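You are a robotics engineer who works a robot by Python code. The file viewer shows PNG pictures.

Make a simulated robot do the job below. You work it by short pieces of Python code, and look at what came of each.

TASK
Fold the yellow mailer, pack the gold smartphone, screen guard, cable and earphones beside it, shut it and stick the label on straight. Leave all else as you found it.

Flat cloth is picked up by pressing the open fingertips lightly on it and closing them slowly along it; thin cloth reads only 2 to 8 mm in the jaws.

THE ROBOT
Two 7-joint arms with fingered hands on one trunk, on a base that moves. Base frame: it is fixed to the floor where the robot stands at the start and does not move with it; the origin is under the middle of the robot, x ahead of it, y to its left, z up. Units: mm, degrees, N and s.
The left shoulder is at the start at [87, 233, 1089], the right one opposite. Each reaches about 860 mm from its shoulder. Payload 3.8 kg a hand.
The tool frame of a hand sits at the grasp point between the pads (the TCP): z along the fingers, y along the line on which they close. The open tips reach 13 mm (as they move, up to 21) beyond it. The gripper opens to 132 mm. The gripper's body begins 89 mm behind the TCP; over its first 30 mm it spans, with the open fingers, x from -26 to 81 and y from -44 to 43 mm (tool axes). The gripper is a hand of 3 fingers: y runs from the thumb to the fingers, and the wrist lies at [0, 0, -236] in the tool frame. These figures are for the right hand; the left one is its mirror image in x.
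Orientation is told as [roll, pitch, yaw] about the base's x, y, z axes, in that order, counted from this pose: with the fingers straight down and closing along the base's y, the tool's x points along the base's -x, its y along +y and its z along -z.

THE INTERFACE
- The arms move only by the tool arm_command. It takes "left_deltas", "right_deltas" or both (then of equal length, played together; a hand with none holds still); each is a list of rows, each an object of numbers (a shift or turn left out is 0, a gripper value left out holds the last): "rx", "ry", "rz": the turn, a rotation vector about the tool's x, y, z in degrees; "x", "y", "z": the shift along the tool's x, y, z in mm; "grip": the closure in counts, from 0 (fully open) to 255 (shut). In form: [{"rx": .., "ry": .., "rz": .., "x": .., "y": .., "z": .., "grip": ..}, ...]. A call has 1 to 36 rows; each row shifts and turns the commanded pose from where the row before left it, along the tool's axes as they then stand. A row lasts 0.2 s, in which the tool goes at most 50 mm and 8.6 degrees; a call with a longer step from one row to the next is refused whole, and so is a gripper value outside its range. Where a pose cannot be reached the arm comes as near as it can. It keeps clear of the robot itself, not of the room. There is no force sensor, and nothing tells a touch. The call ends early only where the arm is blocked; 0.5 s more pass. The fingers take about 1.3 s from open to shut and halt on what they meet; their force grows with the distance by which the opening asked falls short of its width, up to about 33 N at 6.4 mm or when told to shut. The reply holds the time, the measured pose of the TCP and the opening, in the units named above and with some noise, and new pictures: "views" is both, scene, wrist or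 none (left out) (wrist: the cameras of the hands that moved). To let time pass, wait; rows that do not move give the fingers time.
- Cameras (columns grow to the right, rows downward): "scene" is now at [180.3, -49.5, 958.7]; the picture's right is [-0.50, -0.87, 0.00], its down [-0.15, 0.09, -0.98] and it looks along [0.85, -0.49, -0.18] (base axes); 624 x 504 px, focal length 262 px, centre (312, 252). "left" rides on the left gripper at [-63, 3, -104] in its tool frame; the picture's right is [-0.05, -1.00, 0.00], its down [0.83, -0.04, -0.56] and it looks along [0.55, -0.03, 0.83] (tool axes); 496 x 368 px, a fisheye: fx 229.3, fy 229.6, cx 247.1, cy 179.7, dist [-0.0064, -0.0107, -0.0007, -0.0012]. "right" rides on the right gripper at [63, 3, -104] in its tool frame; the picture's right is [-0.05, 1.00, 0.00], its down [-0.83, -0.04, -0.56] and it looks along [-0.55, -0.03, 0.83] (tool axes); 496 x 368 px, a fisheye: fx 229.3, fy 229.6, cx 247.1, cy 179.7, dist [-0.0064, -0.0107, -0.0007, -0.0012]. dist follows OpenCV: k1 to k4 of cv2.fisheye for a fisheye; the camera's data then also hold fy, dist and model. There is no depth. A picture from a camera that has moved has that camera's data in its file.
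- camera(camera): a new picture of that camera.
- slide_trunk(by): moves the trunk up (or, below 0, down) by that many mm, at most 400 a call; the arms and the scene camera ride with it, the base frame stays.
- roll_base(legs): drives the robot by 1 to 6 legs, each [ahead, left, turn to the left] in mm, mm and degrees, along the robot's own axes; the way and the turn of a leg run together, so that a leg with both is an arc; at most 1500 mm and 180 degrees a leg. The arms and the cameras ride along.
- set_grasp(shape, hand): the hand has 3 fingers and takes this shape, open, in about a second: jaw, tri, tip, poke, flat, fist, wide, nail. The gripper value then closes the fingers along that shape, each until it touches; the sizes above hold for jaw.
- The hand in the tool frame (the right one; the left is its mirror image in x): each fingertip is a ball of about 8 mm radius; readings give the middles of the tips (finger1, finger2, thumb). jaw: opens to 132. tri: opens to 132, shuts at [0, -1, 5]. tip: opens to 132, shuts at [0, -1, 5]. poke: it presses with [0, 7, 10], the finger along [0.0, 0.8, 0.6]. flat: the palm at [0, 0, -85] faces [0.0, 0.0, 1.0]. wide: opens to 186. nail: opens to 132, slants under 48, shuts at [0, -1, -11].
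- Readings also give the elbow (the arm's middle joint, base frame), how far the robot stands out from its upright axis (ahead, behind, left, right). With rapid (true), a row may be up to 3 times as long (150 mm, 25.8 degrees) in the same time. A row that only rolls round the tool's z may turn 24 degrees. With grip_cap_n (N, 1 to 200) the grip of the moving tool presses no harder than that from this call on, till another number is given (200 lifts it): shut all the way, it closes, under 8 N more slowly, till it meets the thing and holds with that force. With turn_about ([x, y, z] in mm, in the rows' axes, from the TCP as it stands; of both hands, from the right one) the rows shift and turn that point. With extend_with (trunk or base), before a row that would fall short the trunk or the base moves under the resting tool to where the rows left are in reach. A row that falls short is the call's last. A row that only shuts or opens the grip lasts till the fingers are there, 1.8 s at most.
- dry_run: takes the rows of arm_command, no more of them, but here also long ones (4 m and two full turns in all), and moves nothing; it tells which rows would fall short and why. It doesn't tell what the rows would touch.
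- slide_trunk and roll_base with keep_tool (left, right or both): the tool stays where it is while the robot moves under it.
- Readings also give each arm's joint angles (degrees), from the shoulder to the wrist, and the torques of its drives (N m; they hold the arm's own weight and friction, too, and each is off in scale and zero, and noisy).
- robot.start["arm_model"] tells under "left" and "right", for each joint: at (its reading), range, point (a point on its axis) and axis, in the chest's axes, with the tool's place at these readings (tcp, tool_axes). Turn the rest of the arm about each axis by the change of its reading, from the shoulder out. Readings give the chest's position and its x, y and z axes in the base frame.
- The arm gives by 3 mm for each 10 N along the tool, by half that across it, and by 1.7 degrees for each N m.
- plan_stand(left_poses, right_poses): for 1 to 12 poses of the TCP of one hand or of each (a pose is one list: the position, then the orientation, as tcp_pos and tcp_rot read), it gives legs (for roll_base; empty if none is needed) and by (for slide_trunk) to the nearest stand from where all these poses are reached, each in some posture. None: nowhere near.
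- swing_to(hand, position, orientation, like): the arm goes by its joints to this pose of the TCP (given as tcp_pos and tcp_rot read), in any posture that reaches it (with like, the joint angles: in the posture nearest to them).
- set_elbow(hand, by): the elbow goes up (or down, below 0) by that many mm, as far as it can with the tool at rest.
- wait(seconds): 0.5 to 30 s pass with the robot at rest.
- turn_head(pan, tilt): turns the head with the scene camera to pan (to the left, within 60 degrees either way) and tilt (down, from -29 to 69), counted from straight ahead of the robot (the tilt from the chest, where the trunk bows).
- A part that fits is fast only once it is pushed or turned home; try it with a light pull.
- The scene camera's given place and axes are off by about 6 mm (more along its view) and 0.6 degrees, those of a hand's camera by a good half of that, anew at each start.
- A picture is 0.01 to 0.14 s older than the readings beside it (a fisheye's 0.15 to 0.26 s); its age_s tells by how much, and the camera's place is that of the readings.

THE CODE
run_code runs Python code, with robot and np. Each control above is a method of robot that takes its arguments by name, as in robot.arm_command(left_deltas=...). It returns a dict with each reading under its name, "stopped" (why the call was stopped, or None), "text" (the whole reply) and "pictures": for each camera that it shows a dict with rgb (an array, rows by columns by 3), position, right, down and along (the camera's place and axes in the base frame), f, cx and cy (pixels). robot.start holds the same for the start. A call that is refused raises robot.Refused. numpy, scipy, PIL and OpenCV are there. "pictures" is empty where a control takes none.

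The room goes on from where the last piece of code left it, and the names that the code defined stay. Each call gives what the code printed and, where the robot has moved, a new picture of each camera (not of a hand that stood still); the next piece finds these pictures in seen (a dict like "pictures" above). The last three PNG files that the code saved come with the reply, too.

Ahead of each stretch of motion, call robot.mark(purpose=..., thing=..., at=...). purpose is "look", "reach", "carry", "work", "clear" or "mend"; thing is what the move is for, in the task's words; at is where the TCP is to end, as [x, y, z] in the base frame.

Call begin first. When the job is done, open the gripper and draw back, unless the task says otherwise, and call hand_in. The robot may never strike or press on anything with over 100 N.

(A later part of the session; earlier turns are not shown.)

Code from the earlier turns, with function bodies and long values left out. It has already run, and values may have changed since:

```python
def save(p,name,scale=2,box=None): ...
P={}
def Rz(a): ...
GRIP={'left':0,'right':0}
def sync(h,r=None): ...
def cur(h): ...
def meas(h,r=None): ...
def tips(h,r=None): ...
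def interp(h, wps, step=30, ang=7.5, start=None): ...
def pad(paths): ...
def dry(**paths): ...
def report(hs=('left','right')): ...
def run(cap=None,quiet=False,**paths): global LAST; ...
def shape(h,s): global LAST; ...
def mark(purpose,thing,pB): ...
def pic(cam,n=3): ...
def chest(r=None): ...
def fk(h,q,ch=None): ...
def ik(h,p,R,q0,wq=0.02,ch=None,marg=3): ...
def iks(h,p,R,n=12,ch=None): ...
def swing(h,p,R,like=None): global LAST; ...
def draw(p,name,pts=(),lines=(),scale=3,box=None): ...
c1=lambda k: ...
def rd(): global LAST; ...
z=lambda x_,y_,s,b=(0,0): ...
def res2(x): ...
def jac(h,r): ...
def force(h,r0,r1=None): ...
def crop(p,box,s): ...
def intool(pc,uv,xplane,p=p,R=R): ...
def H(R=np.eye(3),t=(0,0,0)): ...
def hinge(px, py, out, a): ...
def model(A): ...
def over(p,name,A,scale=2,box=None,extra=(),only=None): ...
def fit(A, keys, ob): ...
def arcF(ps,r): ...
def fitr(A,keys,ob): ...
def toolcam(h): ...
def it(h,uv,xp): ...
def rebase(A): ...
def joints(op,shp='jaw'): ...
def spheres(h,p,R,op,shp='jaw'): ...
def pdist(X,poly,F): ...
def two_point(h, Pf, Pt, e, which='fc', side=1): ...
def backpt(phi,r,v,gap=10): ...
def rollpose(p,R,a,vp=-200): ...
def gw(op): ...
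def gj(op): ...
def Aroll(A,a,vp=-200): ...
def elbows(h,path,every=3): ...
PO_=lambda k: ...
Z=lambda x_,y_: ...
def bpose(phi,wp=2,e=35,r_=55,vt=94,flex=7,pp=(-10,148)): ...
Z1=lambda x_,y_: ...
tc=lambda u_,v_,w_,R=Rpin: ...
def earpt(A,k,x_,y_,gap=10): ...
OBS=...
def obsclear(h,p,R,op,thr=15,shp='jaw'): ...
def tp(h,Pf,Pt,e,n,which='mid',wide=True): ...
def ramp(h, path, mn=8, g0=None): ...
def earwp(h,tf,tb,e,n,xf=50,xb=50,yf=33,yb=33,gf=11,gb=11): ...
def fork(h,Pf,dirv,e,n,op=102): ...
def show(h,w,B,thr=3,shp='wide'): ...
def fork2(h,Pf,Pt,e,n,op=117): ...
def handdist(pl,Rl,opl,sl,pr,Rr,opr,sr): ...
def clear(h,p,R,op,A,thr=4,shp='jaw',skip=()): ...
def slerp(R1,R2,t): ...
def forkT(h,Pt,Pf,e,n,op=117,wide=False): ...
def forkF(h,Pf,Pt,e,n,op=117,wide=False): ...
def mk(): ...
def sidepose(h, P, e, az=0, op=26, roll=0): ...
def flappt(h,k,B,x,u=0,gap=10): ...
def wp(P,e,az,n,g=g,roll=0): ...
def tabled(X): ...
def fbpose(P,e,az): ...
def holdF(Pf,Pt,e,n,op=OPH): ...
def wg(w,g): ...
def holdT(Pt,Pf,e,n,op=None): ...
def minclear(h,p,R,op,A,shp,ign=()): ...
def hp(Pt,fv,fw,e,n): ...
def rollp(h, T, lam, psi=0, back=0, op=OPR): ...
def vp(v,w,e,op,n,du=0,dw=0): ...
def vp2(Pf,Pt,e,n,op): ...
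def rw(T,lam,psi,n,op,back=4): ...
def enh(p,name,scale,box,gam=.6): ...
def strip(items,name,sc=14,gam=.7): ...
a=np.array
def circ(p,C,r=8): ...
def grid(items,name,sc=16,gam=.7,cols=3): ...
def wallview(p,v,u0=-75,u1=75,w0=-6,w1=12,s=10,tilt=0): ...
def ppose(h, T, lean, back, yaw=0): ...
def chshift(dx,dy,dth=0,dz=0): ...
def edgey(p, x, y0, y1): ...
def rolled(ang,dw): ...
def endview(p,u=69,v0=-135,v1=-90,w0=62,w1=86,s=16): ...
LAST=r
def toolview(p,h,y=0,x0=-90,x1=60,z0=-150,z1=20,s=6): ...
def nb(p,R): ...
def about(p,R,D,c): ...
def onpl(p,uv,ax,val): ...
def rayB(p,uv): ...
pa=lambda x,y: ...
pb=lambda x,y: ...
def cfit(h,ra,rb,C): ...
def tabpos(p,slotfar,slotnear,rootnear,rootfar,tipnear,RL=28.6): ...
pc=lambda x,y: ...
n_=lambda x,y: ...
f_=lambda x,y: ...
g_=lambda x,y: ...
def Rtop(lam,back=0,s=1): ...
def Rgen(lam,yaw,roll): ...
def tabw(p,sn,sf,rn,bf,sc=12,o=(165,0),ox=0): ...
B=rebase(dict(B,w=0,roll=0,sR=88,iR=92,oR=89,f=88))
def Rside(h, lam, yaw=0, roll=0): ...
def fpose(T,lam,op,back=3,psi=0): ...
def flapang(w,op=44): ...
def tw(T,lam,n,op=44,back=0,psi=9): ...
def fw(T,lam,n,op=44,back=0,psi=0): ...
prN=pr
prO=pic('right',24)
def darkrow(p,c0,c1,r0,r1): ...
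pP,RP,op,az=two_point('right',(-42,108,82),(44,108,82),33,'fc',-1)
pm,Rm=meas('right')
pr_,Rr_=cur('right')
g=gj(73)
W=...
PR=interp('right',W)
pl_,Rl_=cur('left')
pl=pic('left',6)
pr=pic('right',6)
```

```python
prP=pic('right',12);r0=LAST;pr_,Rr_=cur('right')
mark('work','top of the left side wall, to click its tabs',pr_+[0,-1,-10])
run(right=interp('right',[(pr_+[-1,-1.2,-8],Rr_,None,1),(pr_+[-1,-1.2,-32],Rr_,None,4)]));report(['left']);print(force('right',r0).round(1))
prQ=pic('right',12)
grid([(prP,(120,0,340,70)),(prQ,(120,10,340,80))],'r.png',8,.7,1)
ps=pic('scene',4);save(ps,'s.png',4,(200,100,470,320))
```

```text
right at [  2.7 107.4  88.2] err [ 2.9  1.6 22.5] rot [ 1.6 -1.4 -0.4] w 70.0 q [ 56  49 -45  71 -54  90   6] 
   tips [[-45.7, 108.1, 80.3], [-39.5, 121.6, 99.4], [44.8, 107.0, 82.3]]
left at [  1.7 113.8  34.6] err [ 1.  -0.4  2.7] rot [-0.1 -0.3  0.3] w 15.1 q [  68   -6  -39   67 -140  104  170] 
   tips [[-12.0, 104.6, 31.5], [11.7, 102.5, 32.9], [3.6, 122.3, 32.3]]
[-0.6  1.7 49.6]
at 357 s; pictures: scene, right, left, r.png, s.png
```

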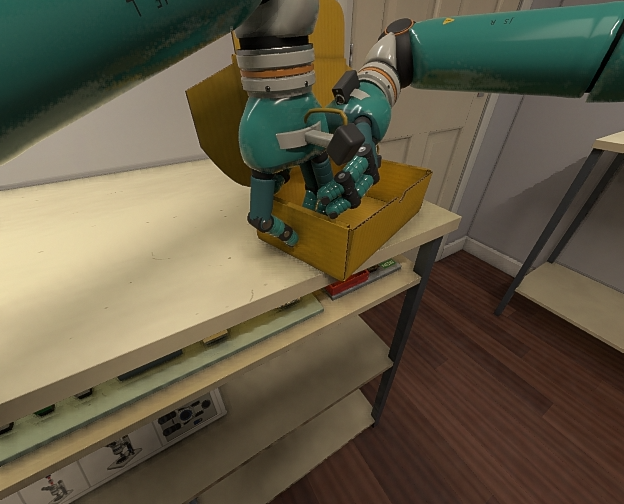

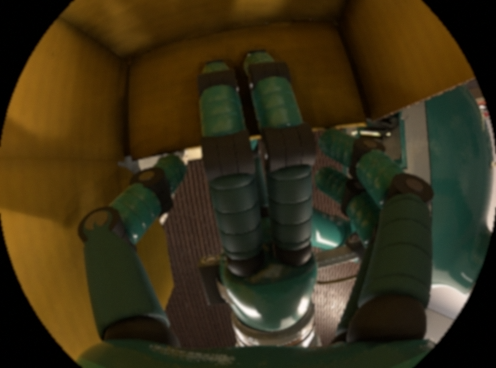

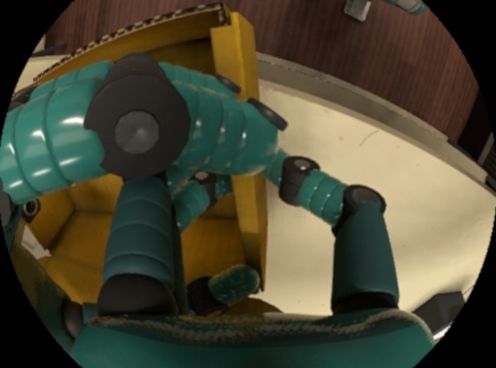

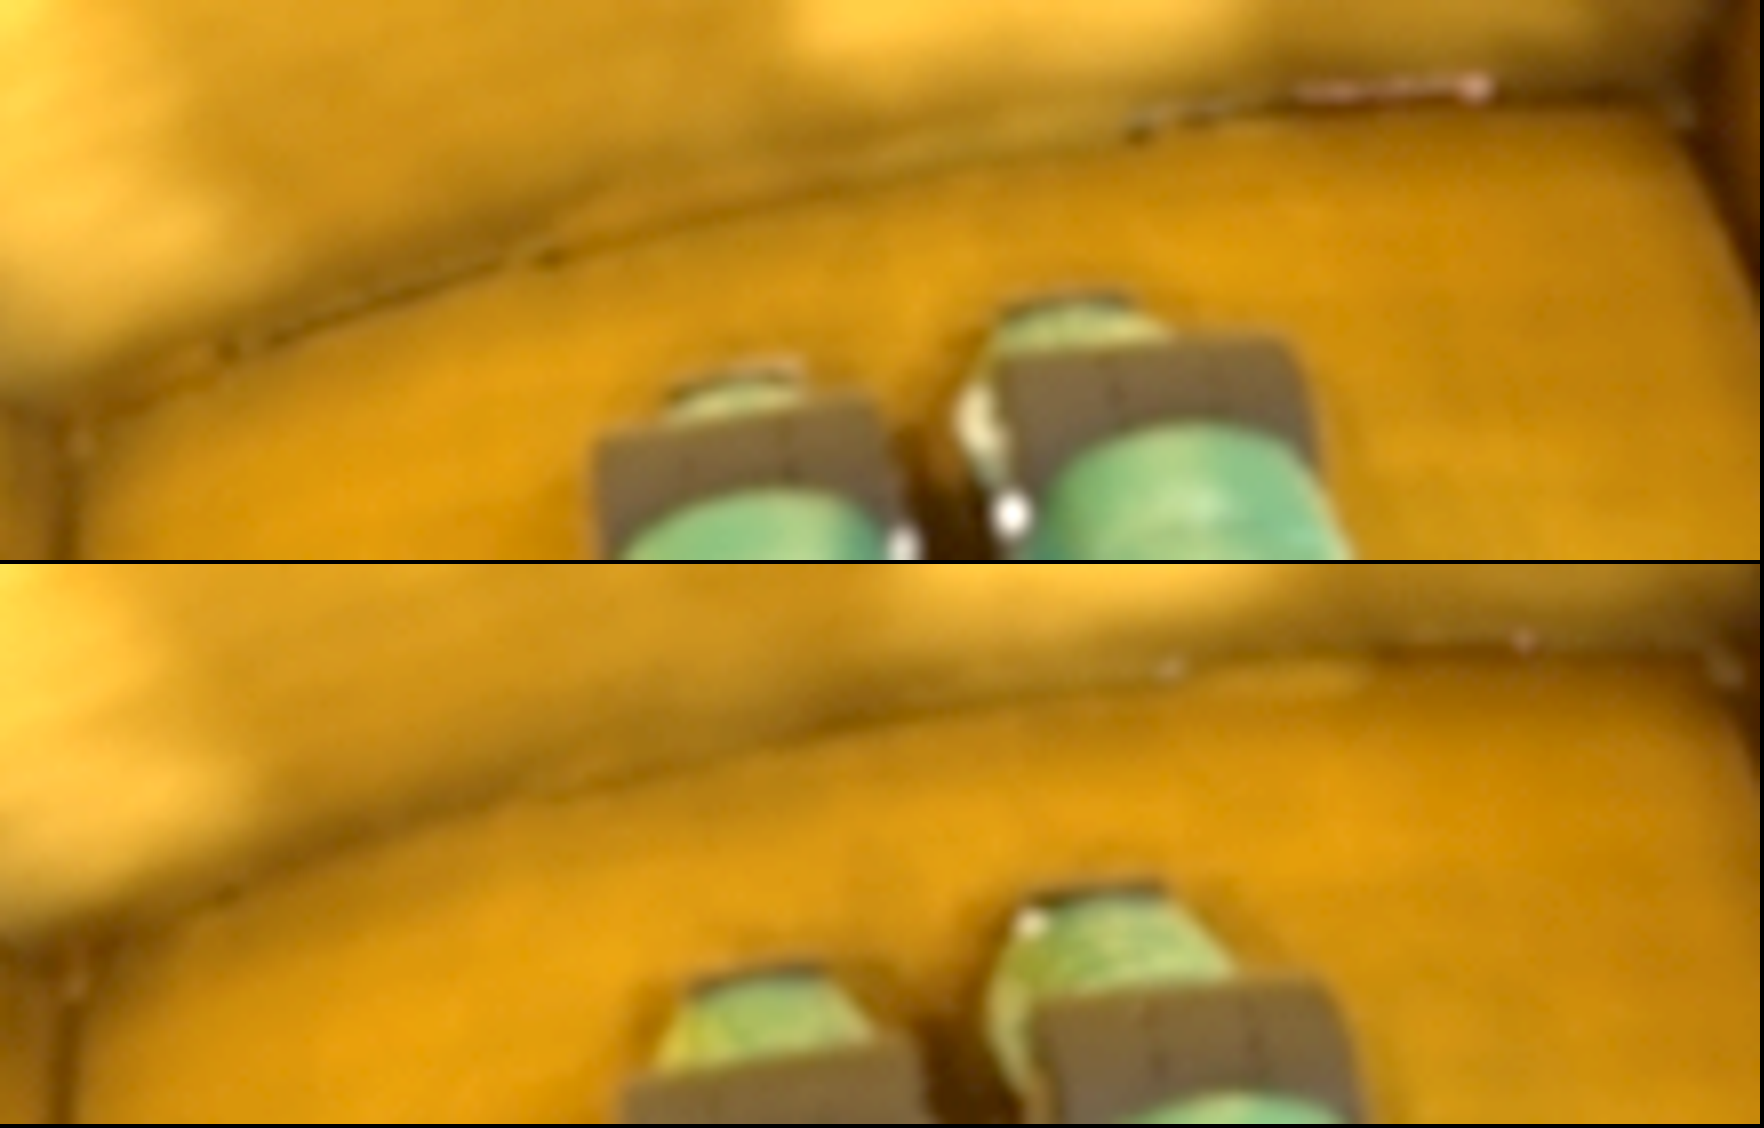

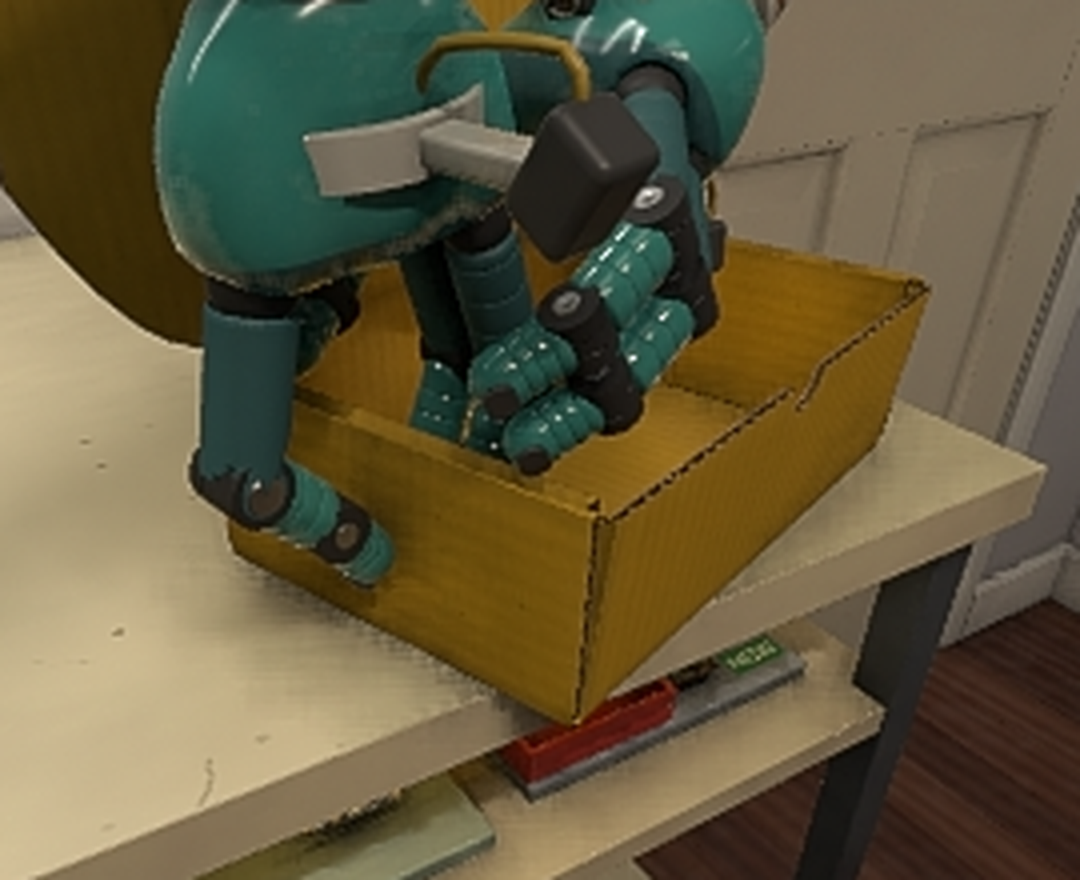

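```python
pr_,Rr_=cur('right');pl_,Rl_=cur('left');pm,_=meas('right')
PL=[(pl_+[0,0,2],Rl_,gw(28))]*4
PR=[(pr_+[0,0,3],Rr_,GRIP['right'])]*4+interp('right',[(pm+[0,-1,2],Rr_,None,2),(pm+[0,-8,16],Rr_,None,2)],start=(pr_+[0,0,3],Rr_,GRIP['right']))
mark('clear','left side wall of the yellow mailer',pm+[0,-8,16])
run(left=PL,right=PR)
prR=pic('right',12);enh(prR,'r.png',4,(90,0,400,200),.7)
ps=pic('scene',4);save(ps,'s.png',4,(200,100,470,320))
```

```text
left at [  6.6 111.3  58.5] err [ 5.9 -2.9 24.6] rot [-1.1 -2.3  0.5] w 28.1 q [  70   -5  -38   70 -140  106  171] 
   tips [[-8.6, 91.0, 56.1], [14.9, 87.5, 56.4], [10.2, 133.5, 51.5]]
right at [  7.6  98.  134.2] err [ 4.9 -1.4 30. ] rot [ 1.6 -1.9  0. ] w 72.3 q [ 59  52 -43  73 -52  92   9] 
   tips [[-37.0, 100.6, 125.7], [-34.2, 112.7, 144.4], [52.5, 98.0, 127.4]]
at 359 s; pictures: scene, right, left, r.png, s.png
```

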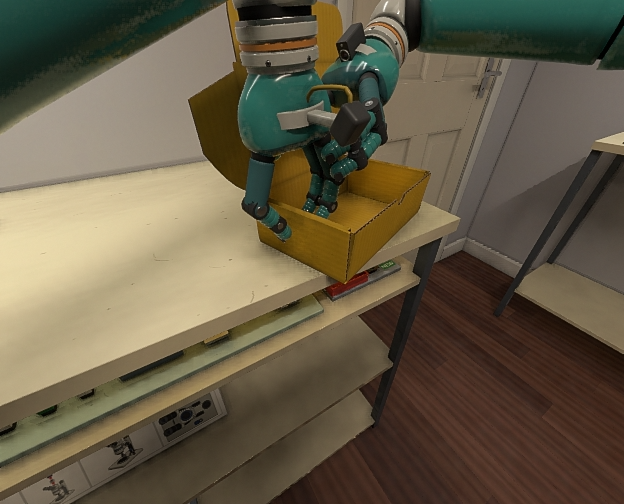

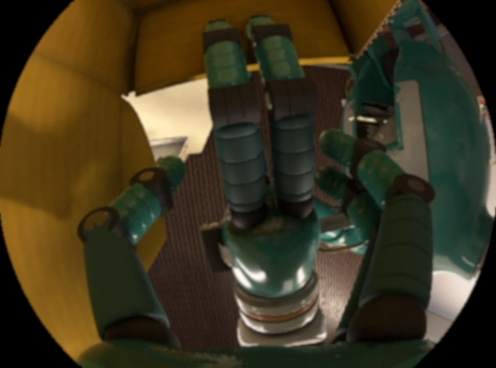

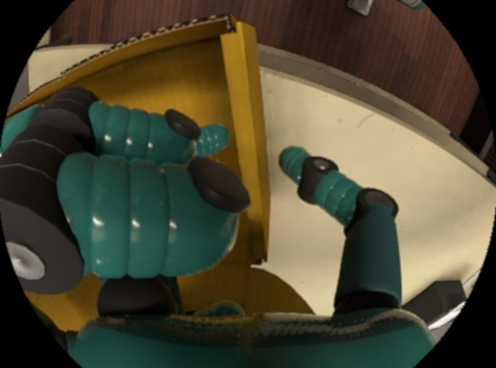

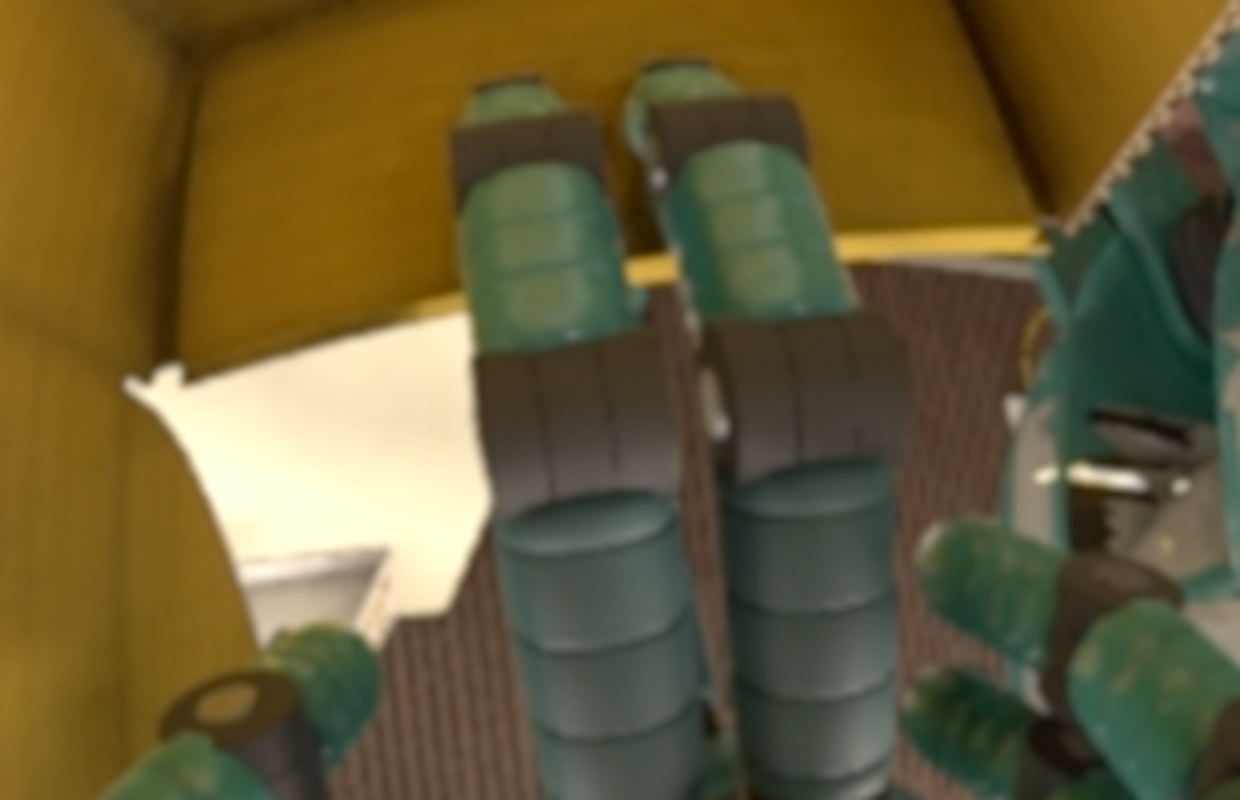

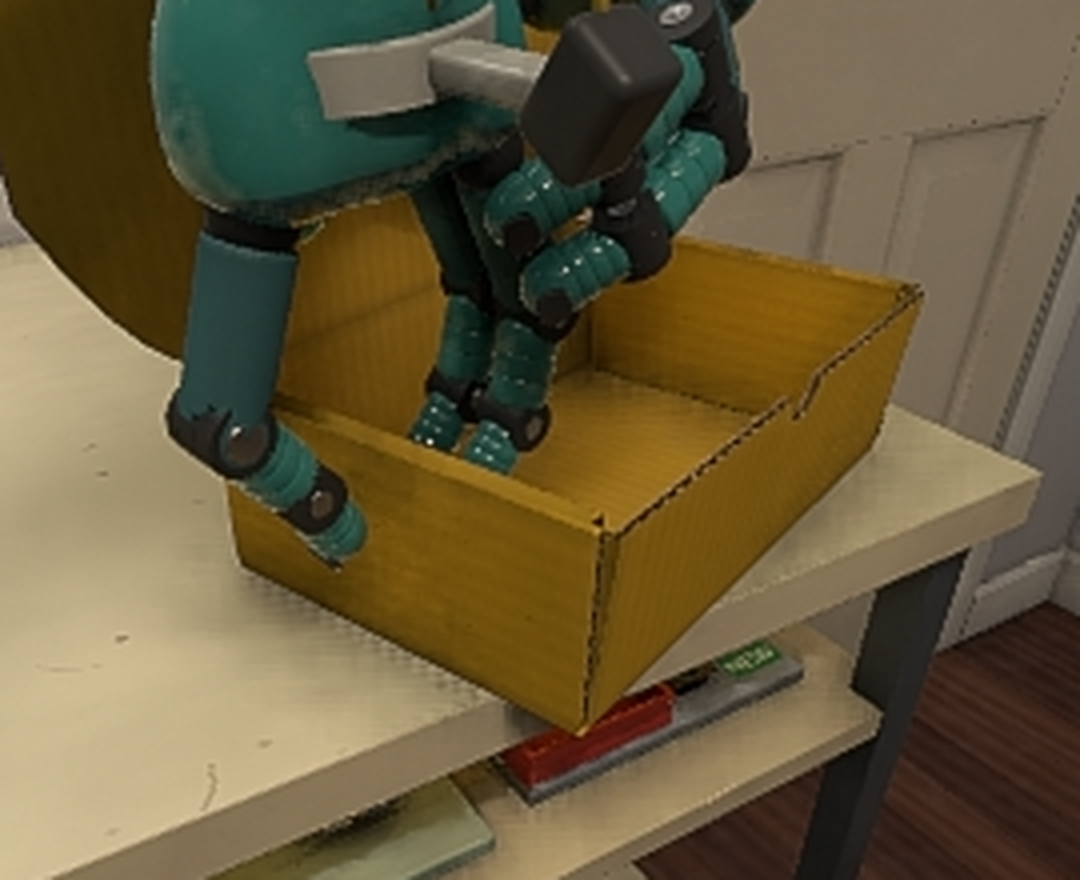

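```python
sync('left');sync('right');B.update(sL=88,iL=92,f=86)
robot.mark(purpose='look',thing='items to pack',at=LAST['left_tcp_pos'])
LAST=robot.turn_head(pan=32,tilt=27)
ps=pic('scene',8);P['i1']=ps;save(ps,'s.png',2.5);print(ps['position'],list(P.keys()))
```

```text
[ 267.7 -209.2 1074.7] ['s0', 'r0', 'l0', 's1', 's2', 'r2', 'l2', 's3', 'r3', 'l3', 's4', 'l4', 'r4', 's5', 'l5', 'r5', 'l6', 's6', 'r6', 's7', 'r8', 'l8', 's9', 'l9', 'r9', 's10', 'l10', 'r10', 'sceneN', 'leftN', 'rightN', 'e1', 'e1l', 'e2', 'e2l', 'e3', 'e3l', 'g1', 'h1', 'h1r', 'h2', 'h3', 'i1', 'i1r', 'i2', 'i2r', 'i2l', 'i3', 'i4', 'i5', 'i6', 'i7', 'j1', 'j2', 'j2l', 'j3', 'j3l', 'j4', 'j4l', 'j5', 'j5l', 'j6', 'j6l', 'j7', 'j7l', 'j7r', 'j8', 'j8r', 'k1', 'k1r', 'k2', 'k2r', 'k3', 'k3r', 'k3l', 'k4', 'k4r', 'k5', 'k5r', 'k5l', 'l1', 'l1l', 'l2l', 'l3l', 'l4l', 'l4r', 'm1', 'm2', 'm2r', 'm3', 'm4', 'm4r', 'm4l', 'm5', 'm5r', 'm5l', 'm6', 'm6r', 'n1', 'n1r', 'n1l', 'n2', 'n2r', 'n2l', 'a0s', 'a0l', 'a0r', 'a1l', 'a1r', 'a2l', 'a2r', 'a2s', 'a3l', 'a3r', 'a3s', 'a4l', 'a4r', 'a4s', 'a5l', 'a5r', 'a5s', 'a6s', 'a6l', 'a7s', 'a7r', 'a8l', 'a8r', 'a9l', 'a9r', 'b0l', 'b0r', 'b0s', 'b1l', 'b1r', 'b1s', 'b2l', 'b3l', 'b3s', 'b3r', 'b4l', 'b5l', 'b6l', 'b6s', 'b7l', 'b7s', 'b7r', 'b8s', 'b9s', 'b9r', 'c0l', 'c0r', 'c1l', 'c1r', 'c2l', 'c2r', 'c3l', 'c3r', 'c4l', 'c4r', 'c5s', 'c6s', 'c6r', 'c7s', 'c7r', 'c7l', 'c8s', 'c9s', 'c9r', 'c9l', 'd0s', 'd0r']
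at 361 s; pictures: scene, s.png
```

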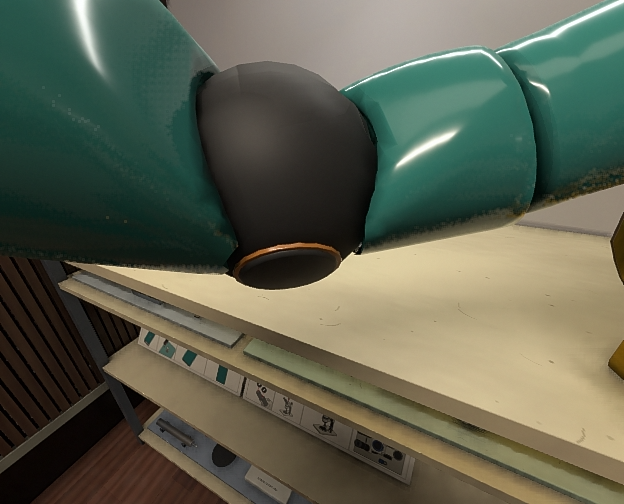

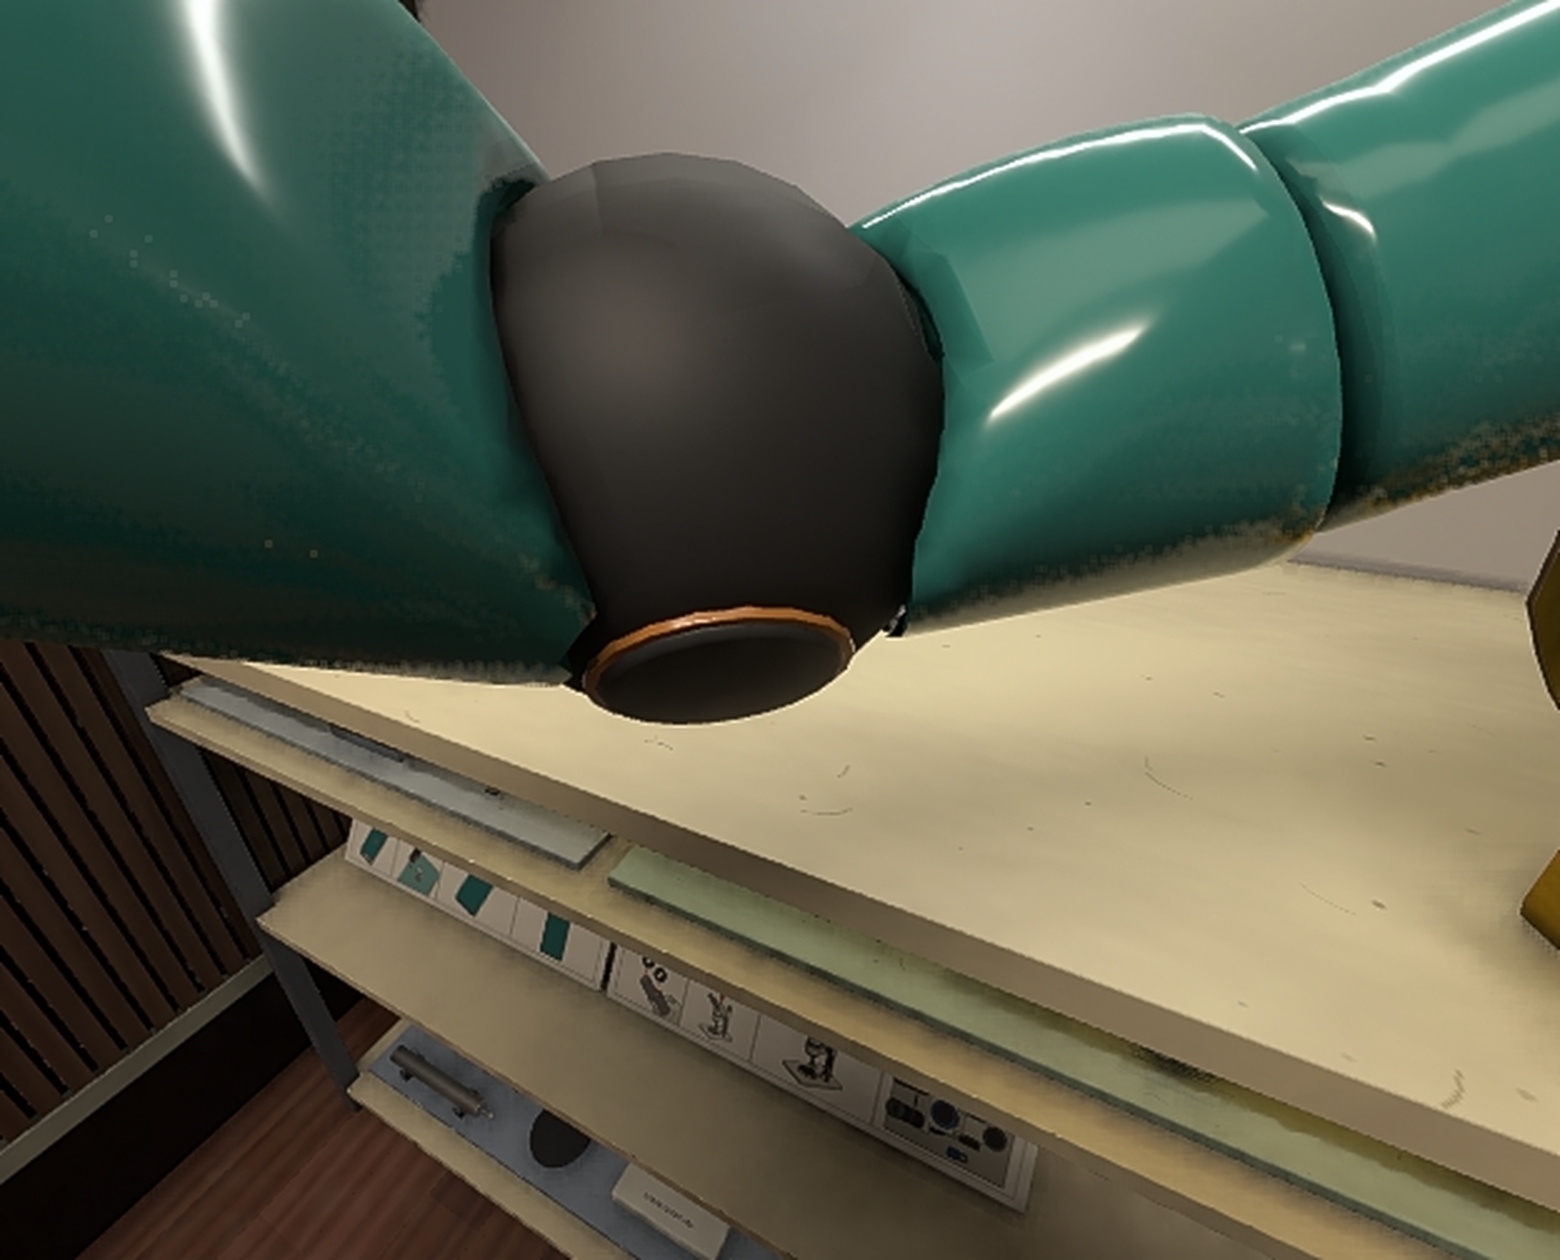

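```python
import inspect
ps=pic('scene');pl=pic('left');pr=pic('right')
save(ps,'s.png',2);save(pl,'l.png',2);save(pr,'r.png',2)
report()
print(LAST['text'])
print(list(P.keys()))
```

```text
left at [  6.5 111.3  58. ] err [-0.1 -0.  -0.5] rot [0. 0. 0.] w 28.1 q [  70   -5  -38   70 -140  106  171] 
   tips [[-8.8, 90.9, 55.6], [14.8, 87.4, 55.9], [10.0, 133.4, 51.0]]
right at [  6.9  98.3 132.3] err [-0.7  0.4 -1.9] rot [0.  0.1 0.1] w 72.3 q [ 59  52 -43  73 -52  92   9] 
   tips [[-37.7, 100.9, 123.8], [-34.9, 113.0, 142.6], [51.7, 98.5, 125.5]]
t: 361.0
left_tcp_pos: [523.5, -391.6, 907.3]
left_tcp_rot: [6.7, 2.5, -161.3]
left_width: 28.1
left_shape: wide
left_fingertips: [[-11.8, 22.2, 4.5], [12.0, 21.7, 5.2], [-0.5, -23.1, 4.3]]
left_joint angles: [69.9, -5.0, -38.2, 69.8, -139.6, 106.0, 171.4]
left_joint torques: [15.22, 0.62, 3.43, 3.77, -0.1, -0.02, 0.0]
left_elbow: [364.1, -128.2, 1046.5]
right_tcp_pos: [530.0, -402.8, 981.6]
right_tcp_rot: [9.5, -58.1, 106.0]
right_width: 72.3
right_shape: jaw
right_fingertips: [[10.9, 43.8, 5.9], [-11.6, 43.5, 6.5], [0.7, -45.1, 4.4]]
right_joint angles: [59.2, 52.0, -42.7, 72.9, -51.7, 92.1, 9.3]
right_joint torques: [15.68, 7.02, 6.17, 1.26, 0.82, -0.01, 0.05]
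right_elbow: [343.4, -691.4, 1094.9]
trunk travel left (down, up): [-484.0, -2.0]
robot x, y, heading: [79.2, -262.3, 1.2]
stands out: [594.0, 280.0, 319.0, 512.0]
chest position: [56.5, -260.9, 1185.2]
chest axes: [[0.9936, 0.0226, -0.1106], [-0.0228, 0.9997, 0.0], [0.1106, 0.0025, 0.9939]]
head pan, tilt: [32.0, 27.1]
['s0', 'r0', 'l0', 's1', 's2', 'r2', 'l2', 's3', 'r3', 'l3', 's4', 'l4', 'r4', 's5', 'l5', 'r5', 'l6', 's6', 'r6', 's7', 'r8', 'l8', 's9', 'l9', 'r9', 's10', 'l10', 'r10', 'sceneN', 'leftN', 'rightN', 'e1', 'e1l', 'e2', 'e2l', 'e3', 'e3l', 'g1', 'h1', 'h1r', 'h2', 'h3', 'i1', 'i1r', 'i2', 'i2r', 'i2l', 'i3', 'i4', 'i5', 'i6', 'i7', 'j1', 'j2', 'j2l', 'j3', 'j3l', 'j4', 'j4l', 'j5', 'j5l', 'j6', 'j6l', 'j7', 'j7l', 'j7r', 'j8', 'j8r', 'k1', 'k1r', 'k2', 'k2r', 'k3', 'k3r', 'k3l', 'k4', 'k4r', 'k5', 'k5r', 'k5l', 'l1', 'l1l', 'l2l', 'l3l', 'l4l', 'l4r', 'm1', 'm2', 'm2r', 'm3', 'm4', 'm4r', 'm4l', 'm5', 'm5r', 'm5l', 'm6', 'm6r', 'n1', 'n1r', 'n1l', 'n2', 'n2r', 'n2l', 'a0s', 'a0l', 'a0r', 'a1l', 'a1r', 'a2l', 'a2r', 'a2s', 'a3l', 'a3r', 'a3s', 'a4l', 'a4r', 'a4s', 'a5l', 'a5r', 'a5s', 'a6s', 'a6l', 'a7s', 'a7r', 'a8l', 'a8r', 'a9l', 'a9r', 'b0l', 'b0r', 'b0s', 'b1l', 'b1r', 'b1s', 'b2l', 'b3l', 'b3s', 'b3r', 'b4l', 'b5l', 'b6l', 'b6s', 'b7l', 'b7s', 'b7r', 'b8s', 'b9s', 'b9r', 'c0l', 'c0r', 'c1l', 'c1r', 'c2l', 'c2r', 'c3l', 'c3r', 'c4l', 'c4r', 'c5s', 'c6s', 'c6r', 'c7s', 'c7r', 'c7l', 'c8s', 'c9s', 'c9r', 'c9l', 'd0s', 'd0r']
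at 361 s; pictures: s.png, l.png, r.png
```

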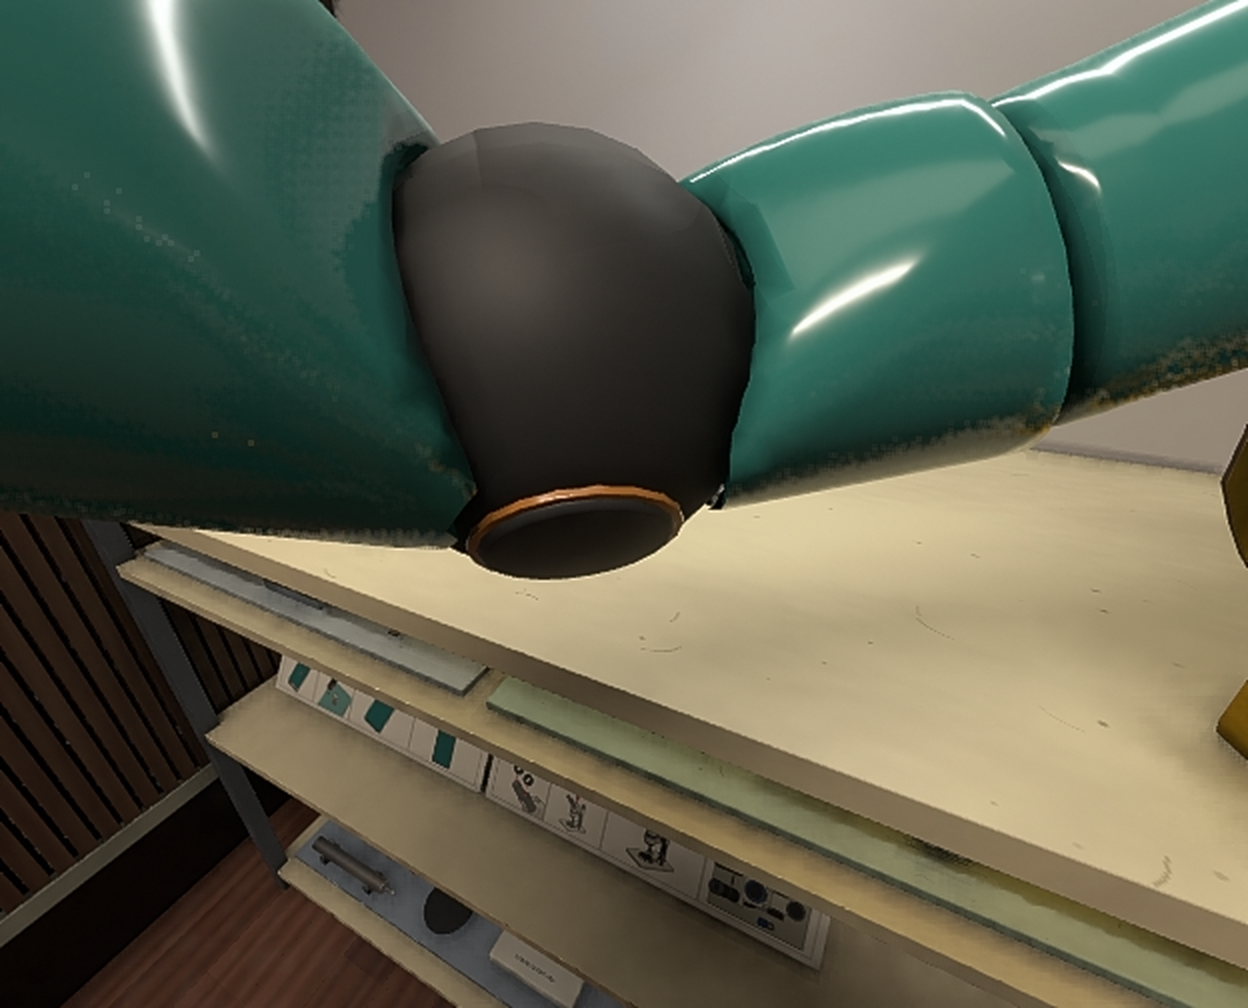

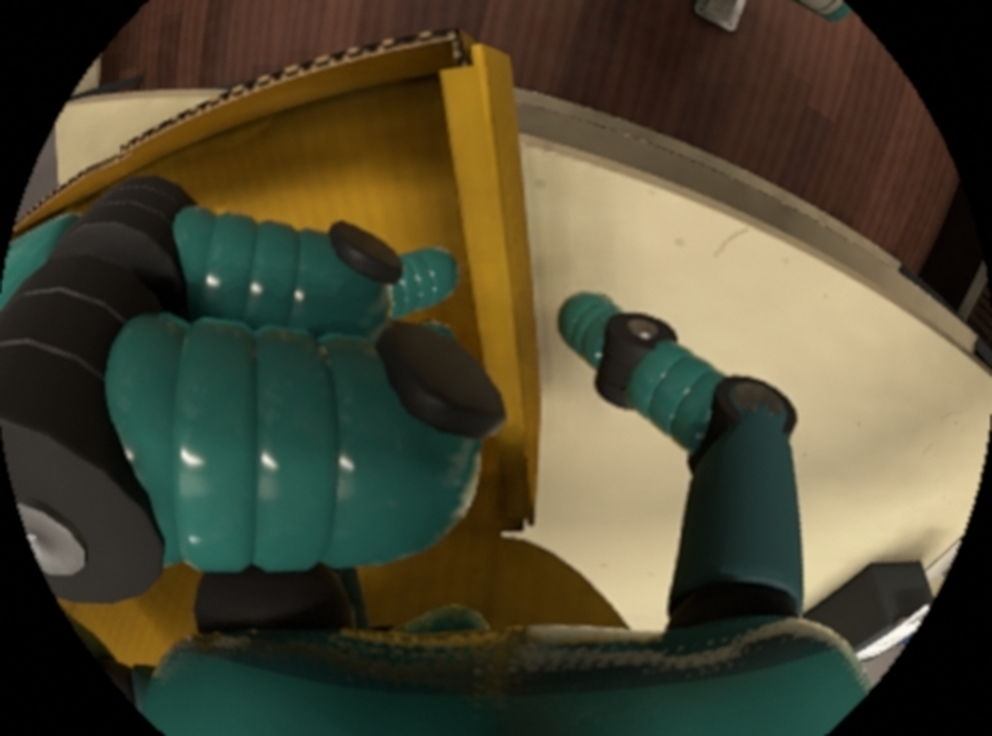

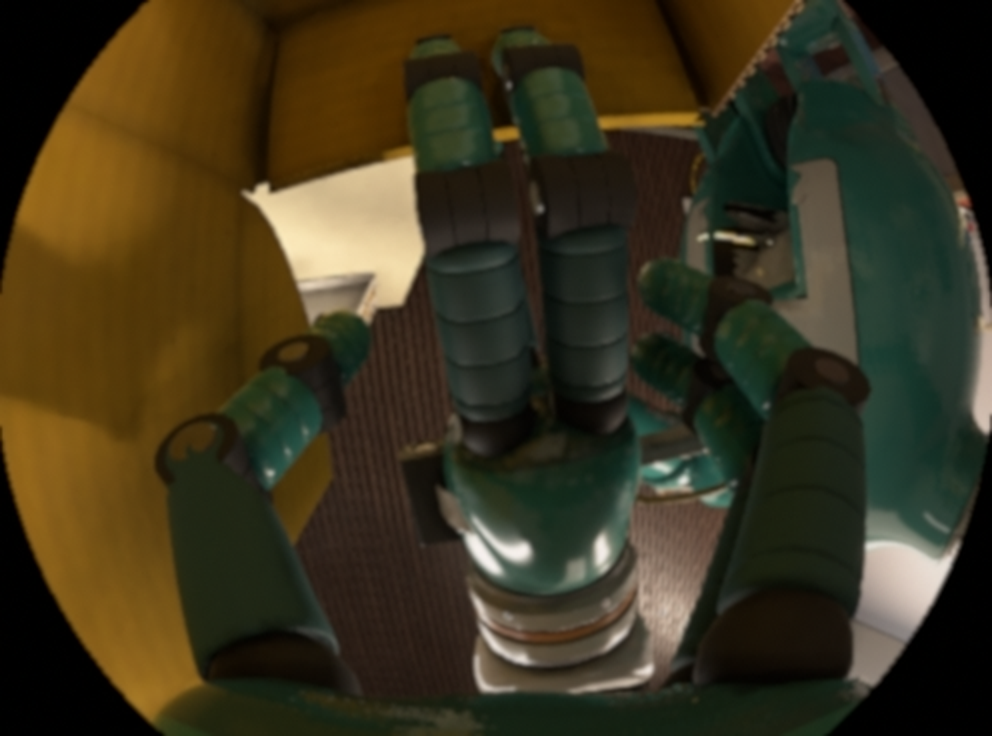

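```python
for k in ['s0','s1','s2','s3','s4','s5','s6','s7','s9','s10']:
    print(k,np.round(P[k]['position']),np.round(P[k]['along'],2))
save(P['s1'],'a.png',2);save(P['s2'],'b.png',2);save(P['s3'],'c.png',2)
print(OBS)
```

```text
s0 [180. -50. 959.] [ 0.8 -0.5 -0.2]
s1 [188.  34. 950.] [ 0.9  0.3 -0.3]
s2 [ 202.   34. 1091.] [ 0.9  0.3 -0.3]
s3 [ 413. -328. 1056.] [ 0.8  0.1 -0.6]
s4 [ 414. -333. 1054.] [ 0.8  0.1 -0.6]
s5 [ 414. -333. 1054.] [ 0.8  0.1 -0.6]
s6 [ 413. -331. 1057.] [ 0.8  0.1 -0.6]
s7 [ 414. -331. 1057.] [ 0.8  0.1 -0.6]
s9 [ 413. -331. 1058.] [ 0.8  0.1 -0.6]
s10 [ 413. -331. 1059.] [ 0.8  0.1 -0.6]
{'disp': (array([687.2,  82.4, 886.3]), array([[ 1. , -0.1,  0. ],
       [ 0.1,  1. ,  0. ],
       [ 0. ,  0. ,  1. ]]), array([55., 58., 39.])), 'label': (array([619.8,  73.5, 924.3]), array([[ 1. , -0.1,  0. ],
       [ 0.1,  1. ,  0. ],
       [ 0. ,  0. ,  1. ]]), array([18., 40.,  3.]))}
at 361 s; pictures: a.png, b.png, c.png
```

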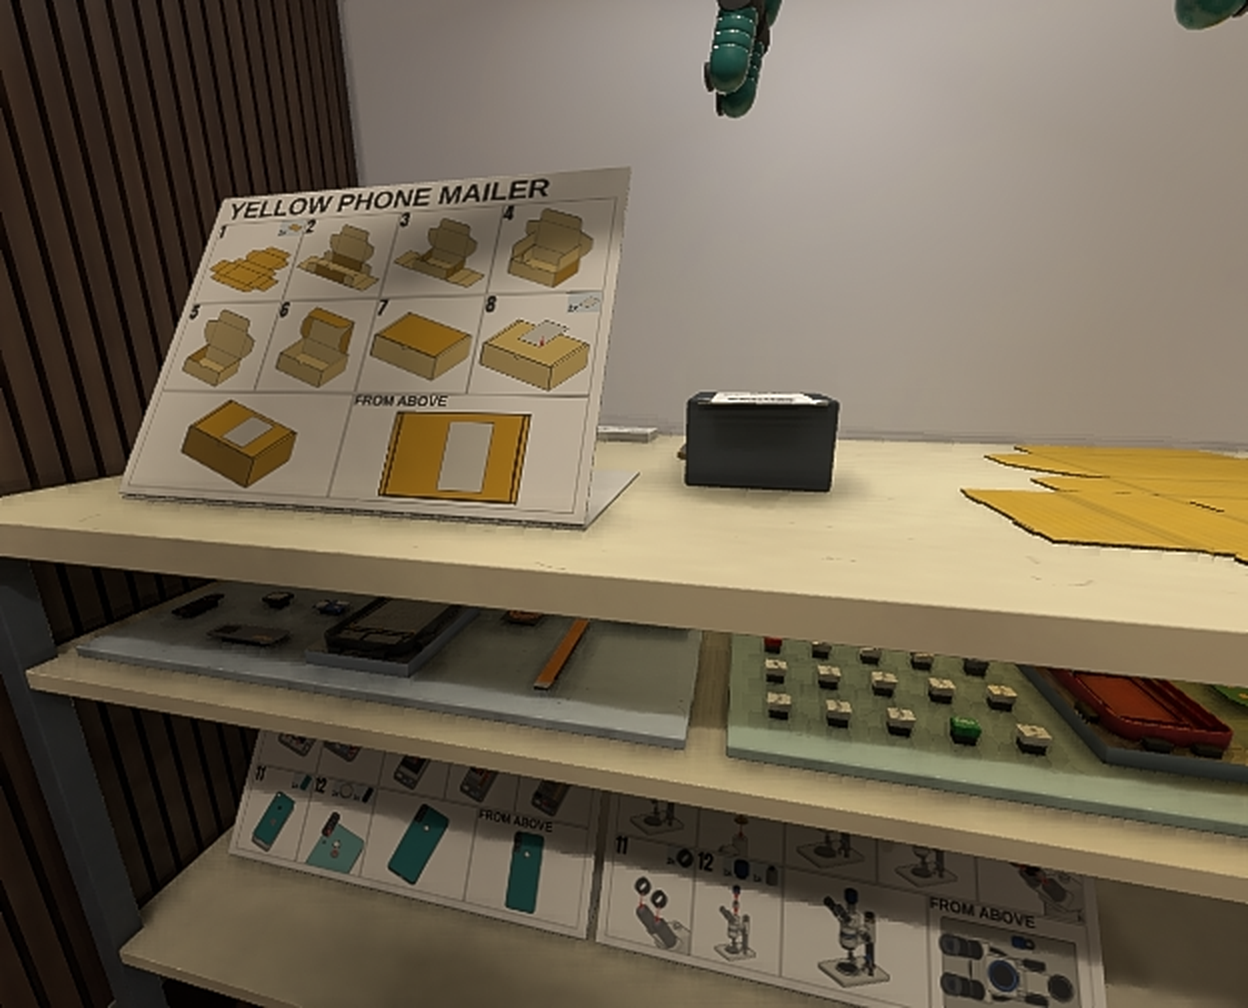

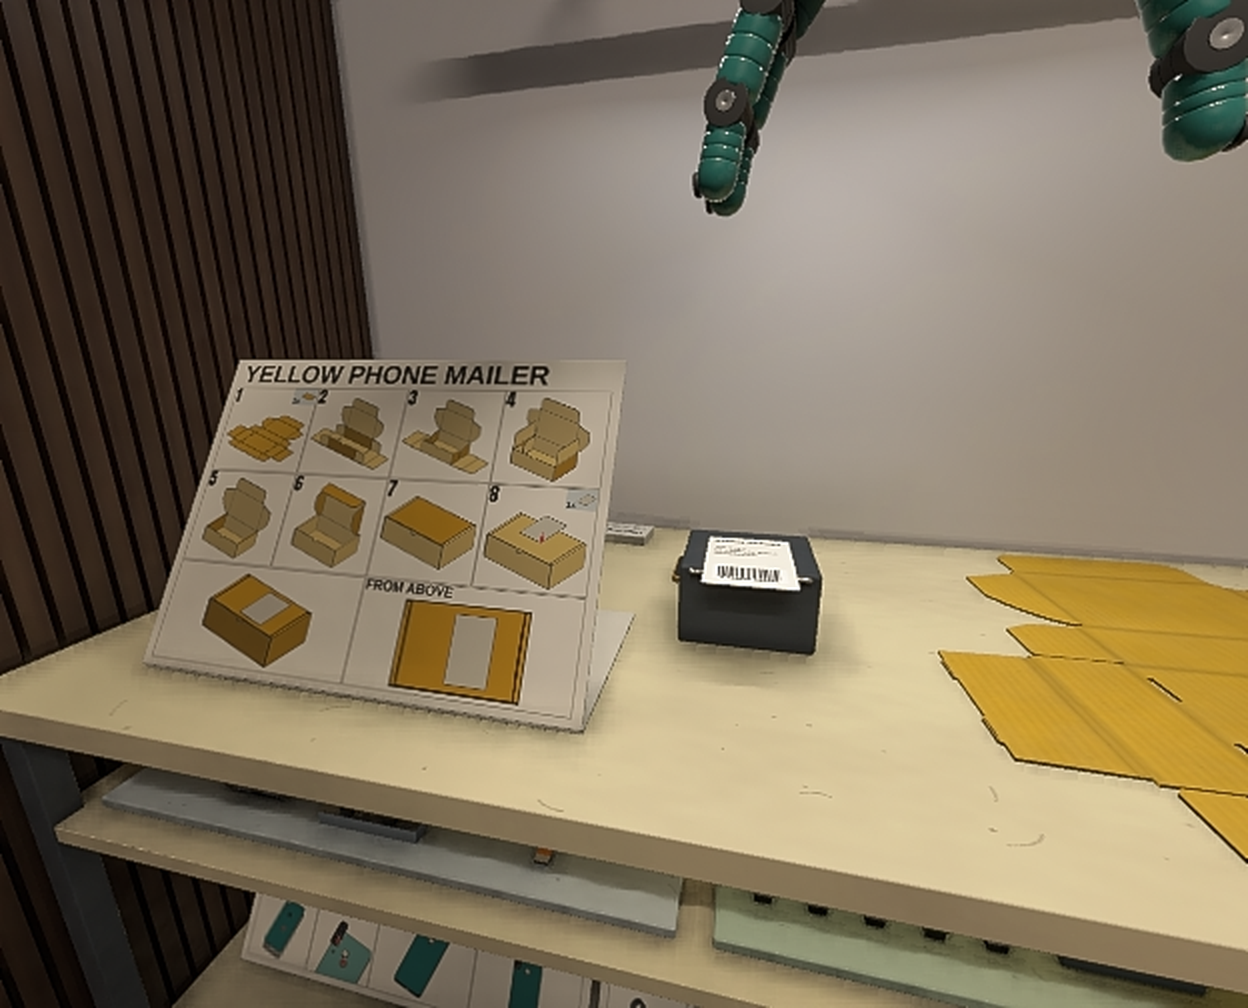

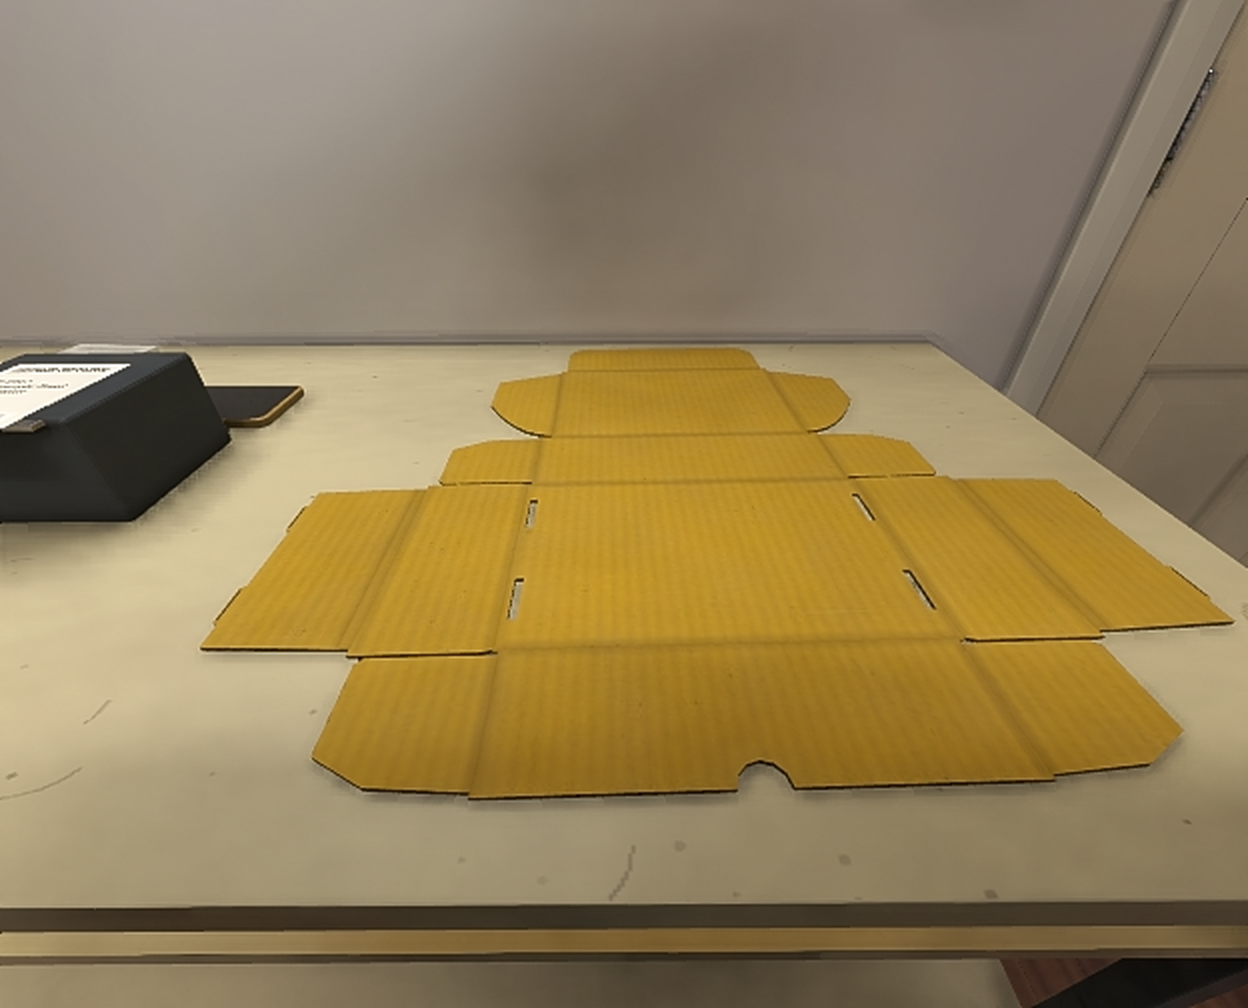

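```python
for k in ['l0','r0','l2','r2','l3','l4','l5','l6','l8','l9','l10']:
    print(k,np.round(P[k]['position']),np.round(P[k]['along'],2))
save(P['l0'],'a.png',2);save(P['l2'],'b.png',2);save(P['l3'],'c.png',2)
```

```text
l0 [ 503.    8. 1171.] [-0.6 -0.  -0.8]
r0 [ 245. -391. 1105.] [ 0.6 -0.  -0.8]
l2 [ 408. -371. 1059.] [ 0.8 -0.2 -0.6]
r2 [ 248. -392. 1210.] [ 0.6 -0.  -0.8]
l3 [ 408. -371. 1059.] [ 0.8 -0.2 -0.6]
l4 [ 408. -371. 1059.] [ 0.8 -0.2 -0.6]
l5 [ 639. -186.  927.] [ 0.2 -0.9 -0.4]
l6 [ 634. -184.  925.] [ 0.2 -0.9 -0.4]
l8 [ 672. -243.  953.] [ 0.1 -0.6 -0.8]
l9 [ 715. -236.  955.] [ 0.1 -0.6 -0.8]
l10 [536. -67. 883.] [ 0. -1.  0.]
at 361 s; pictures: a.png, b.png, c.png
```

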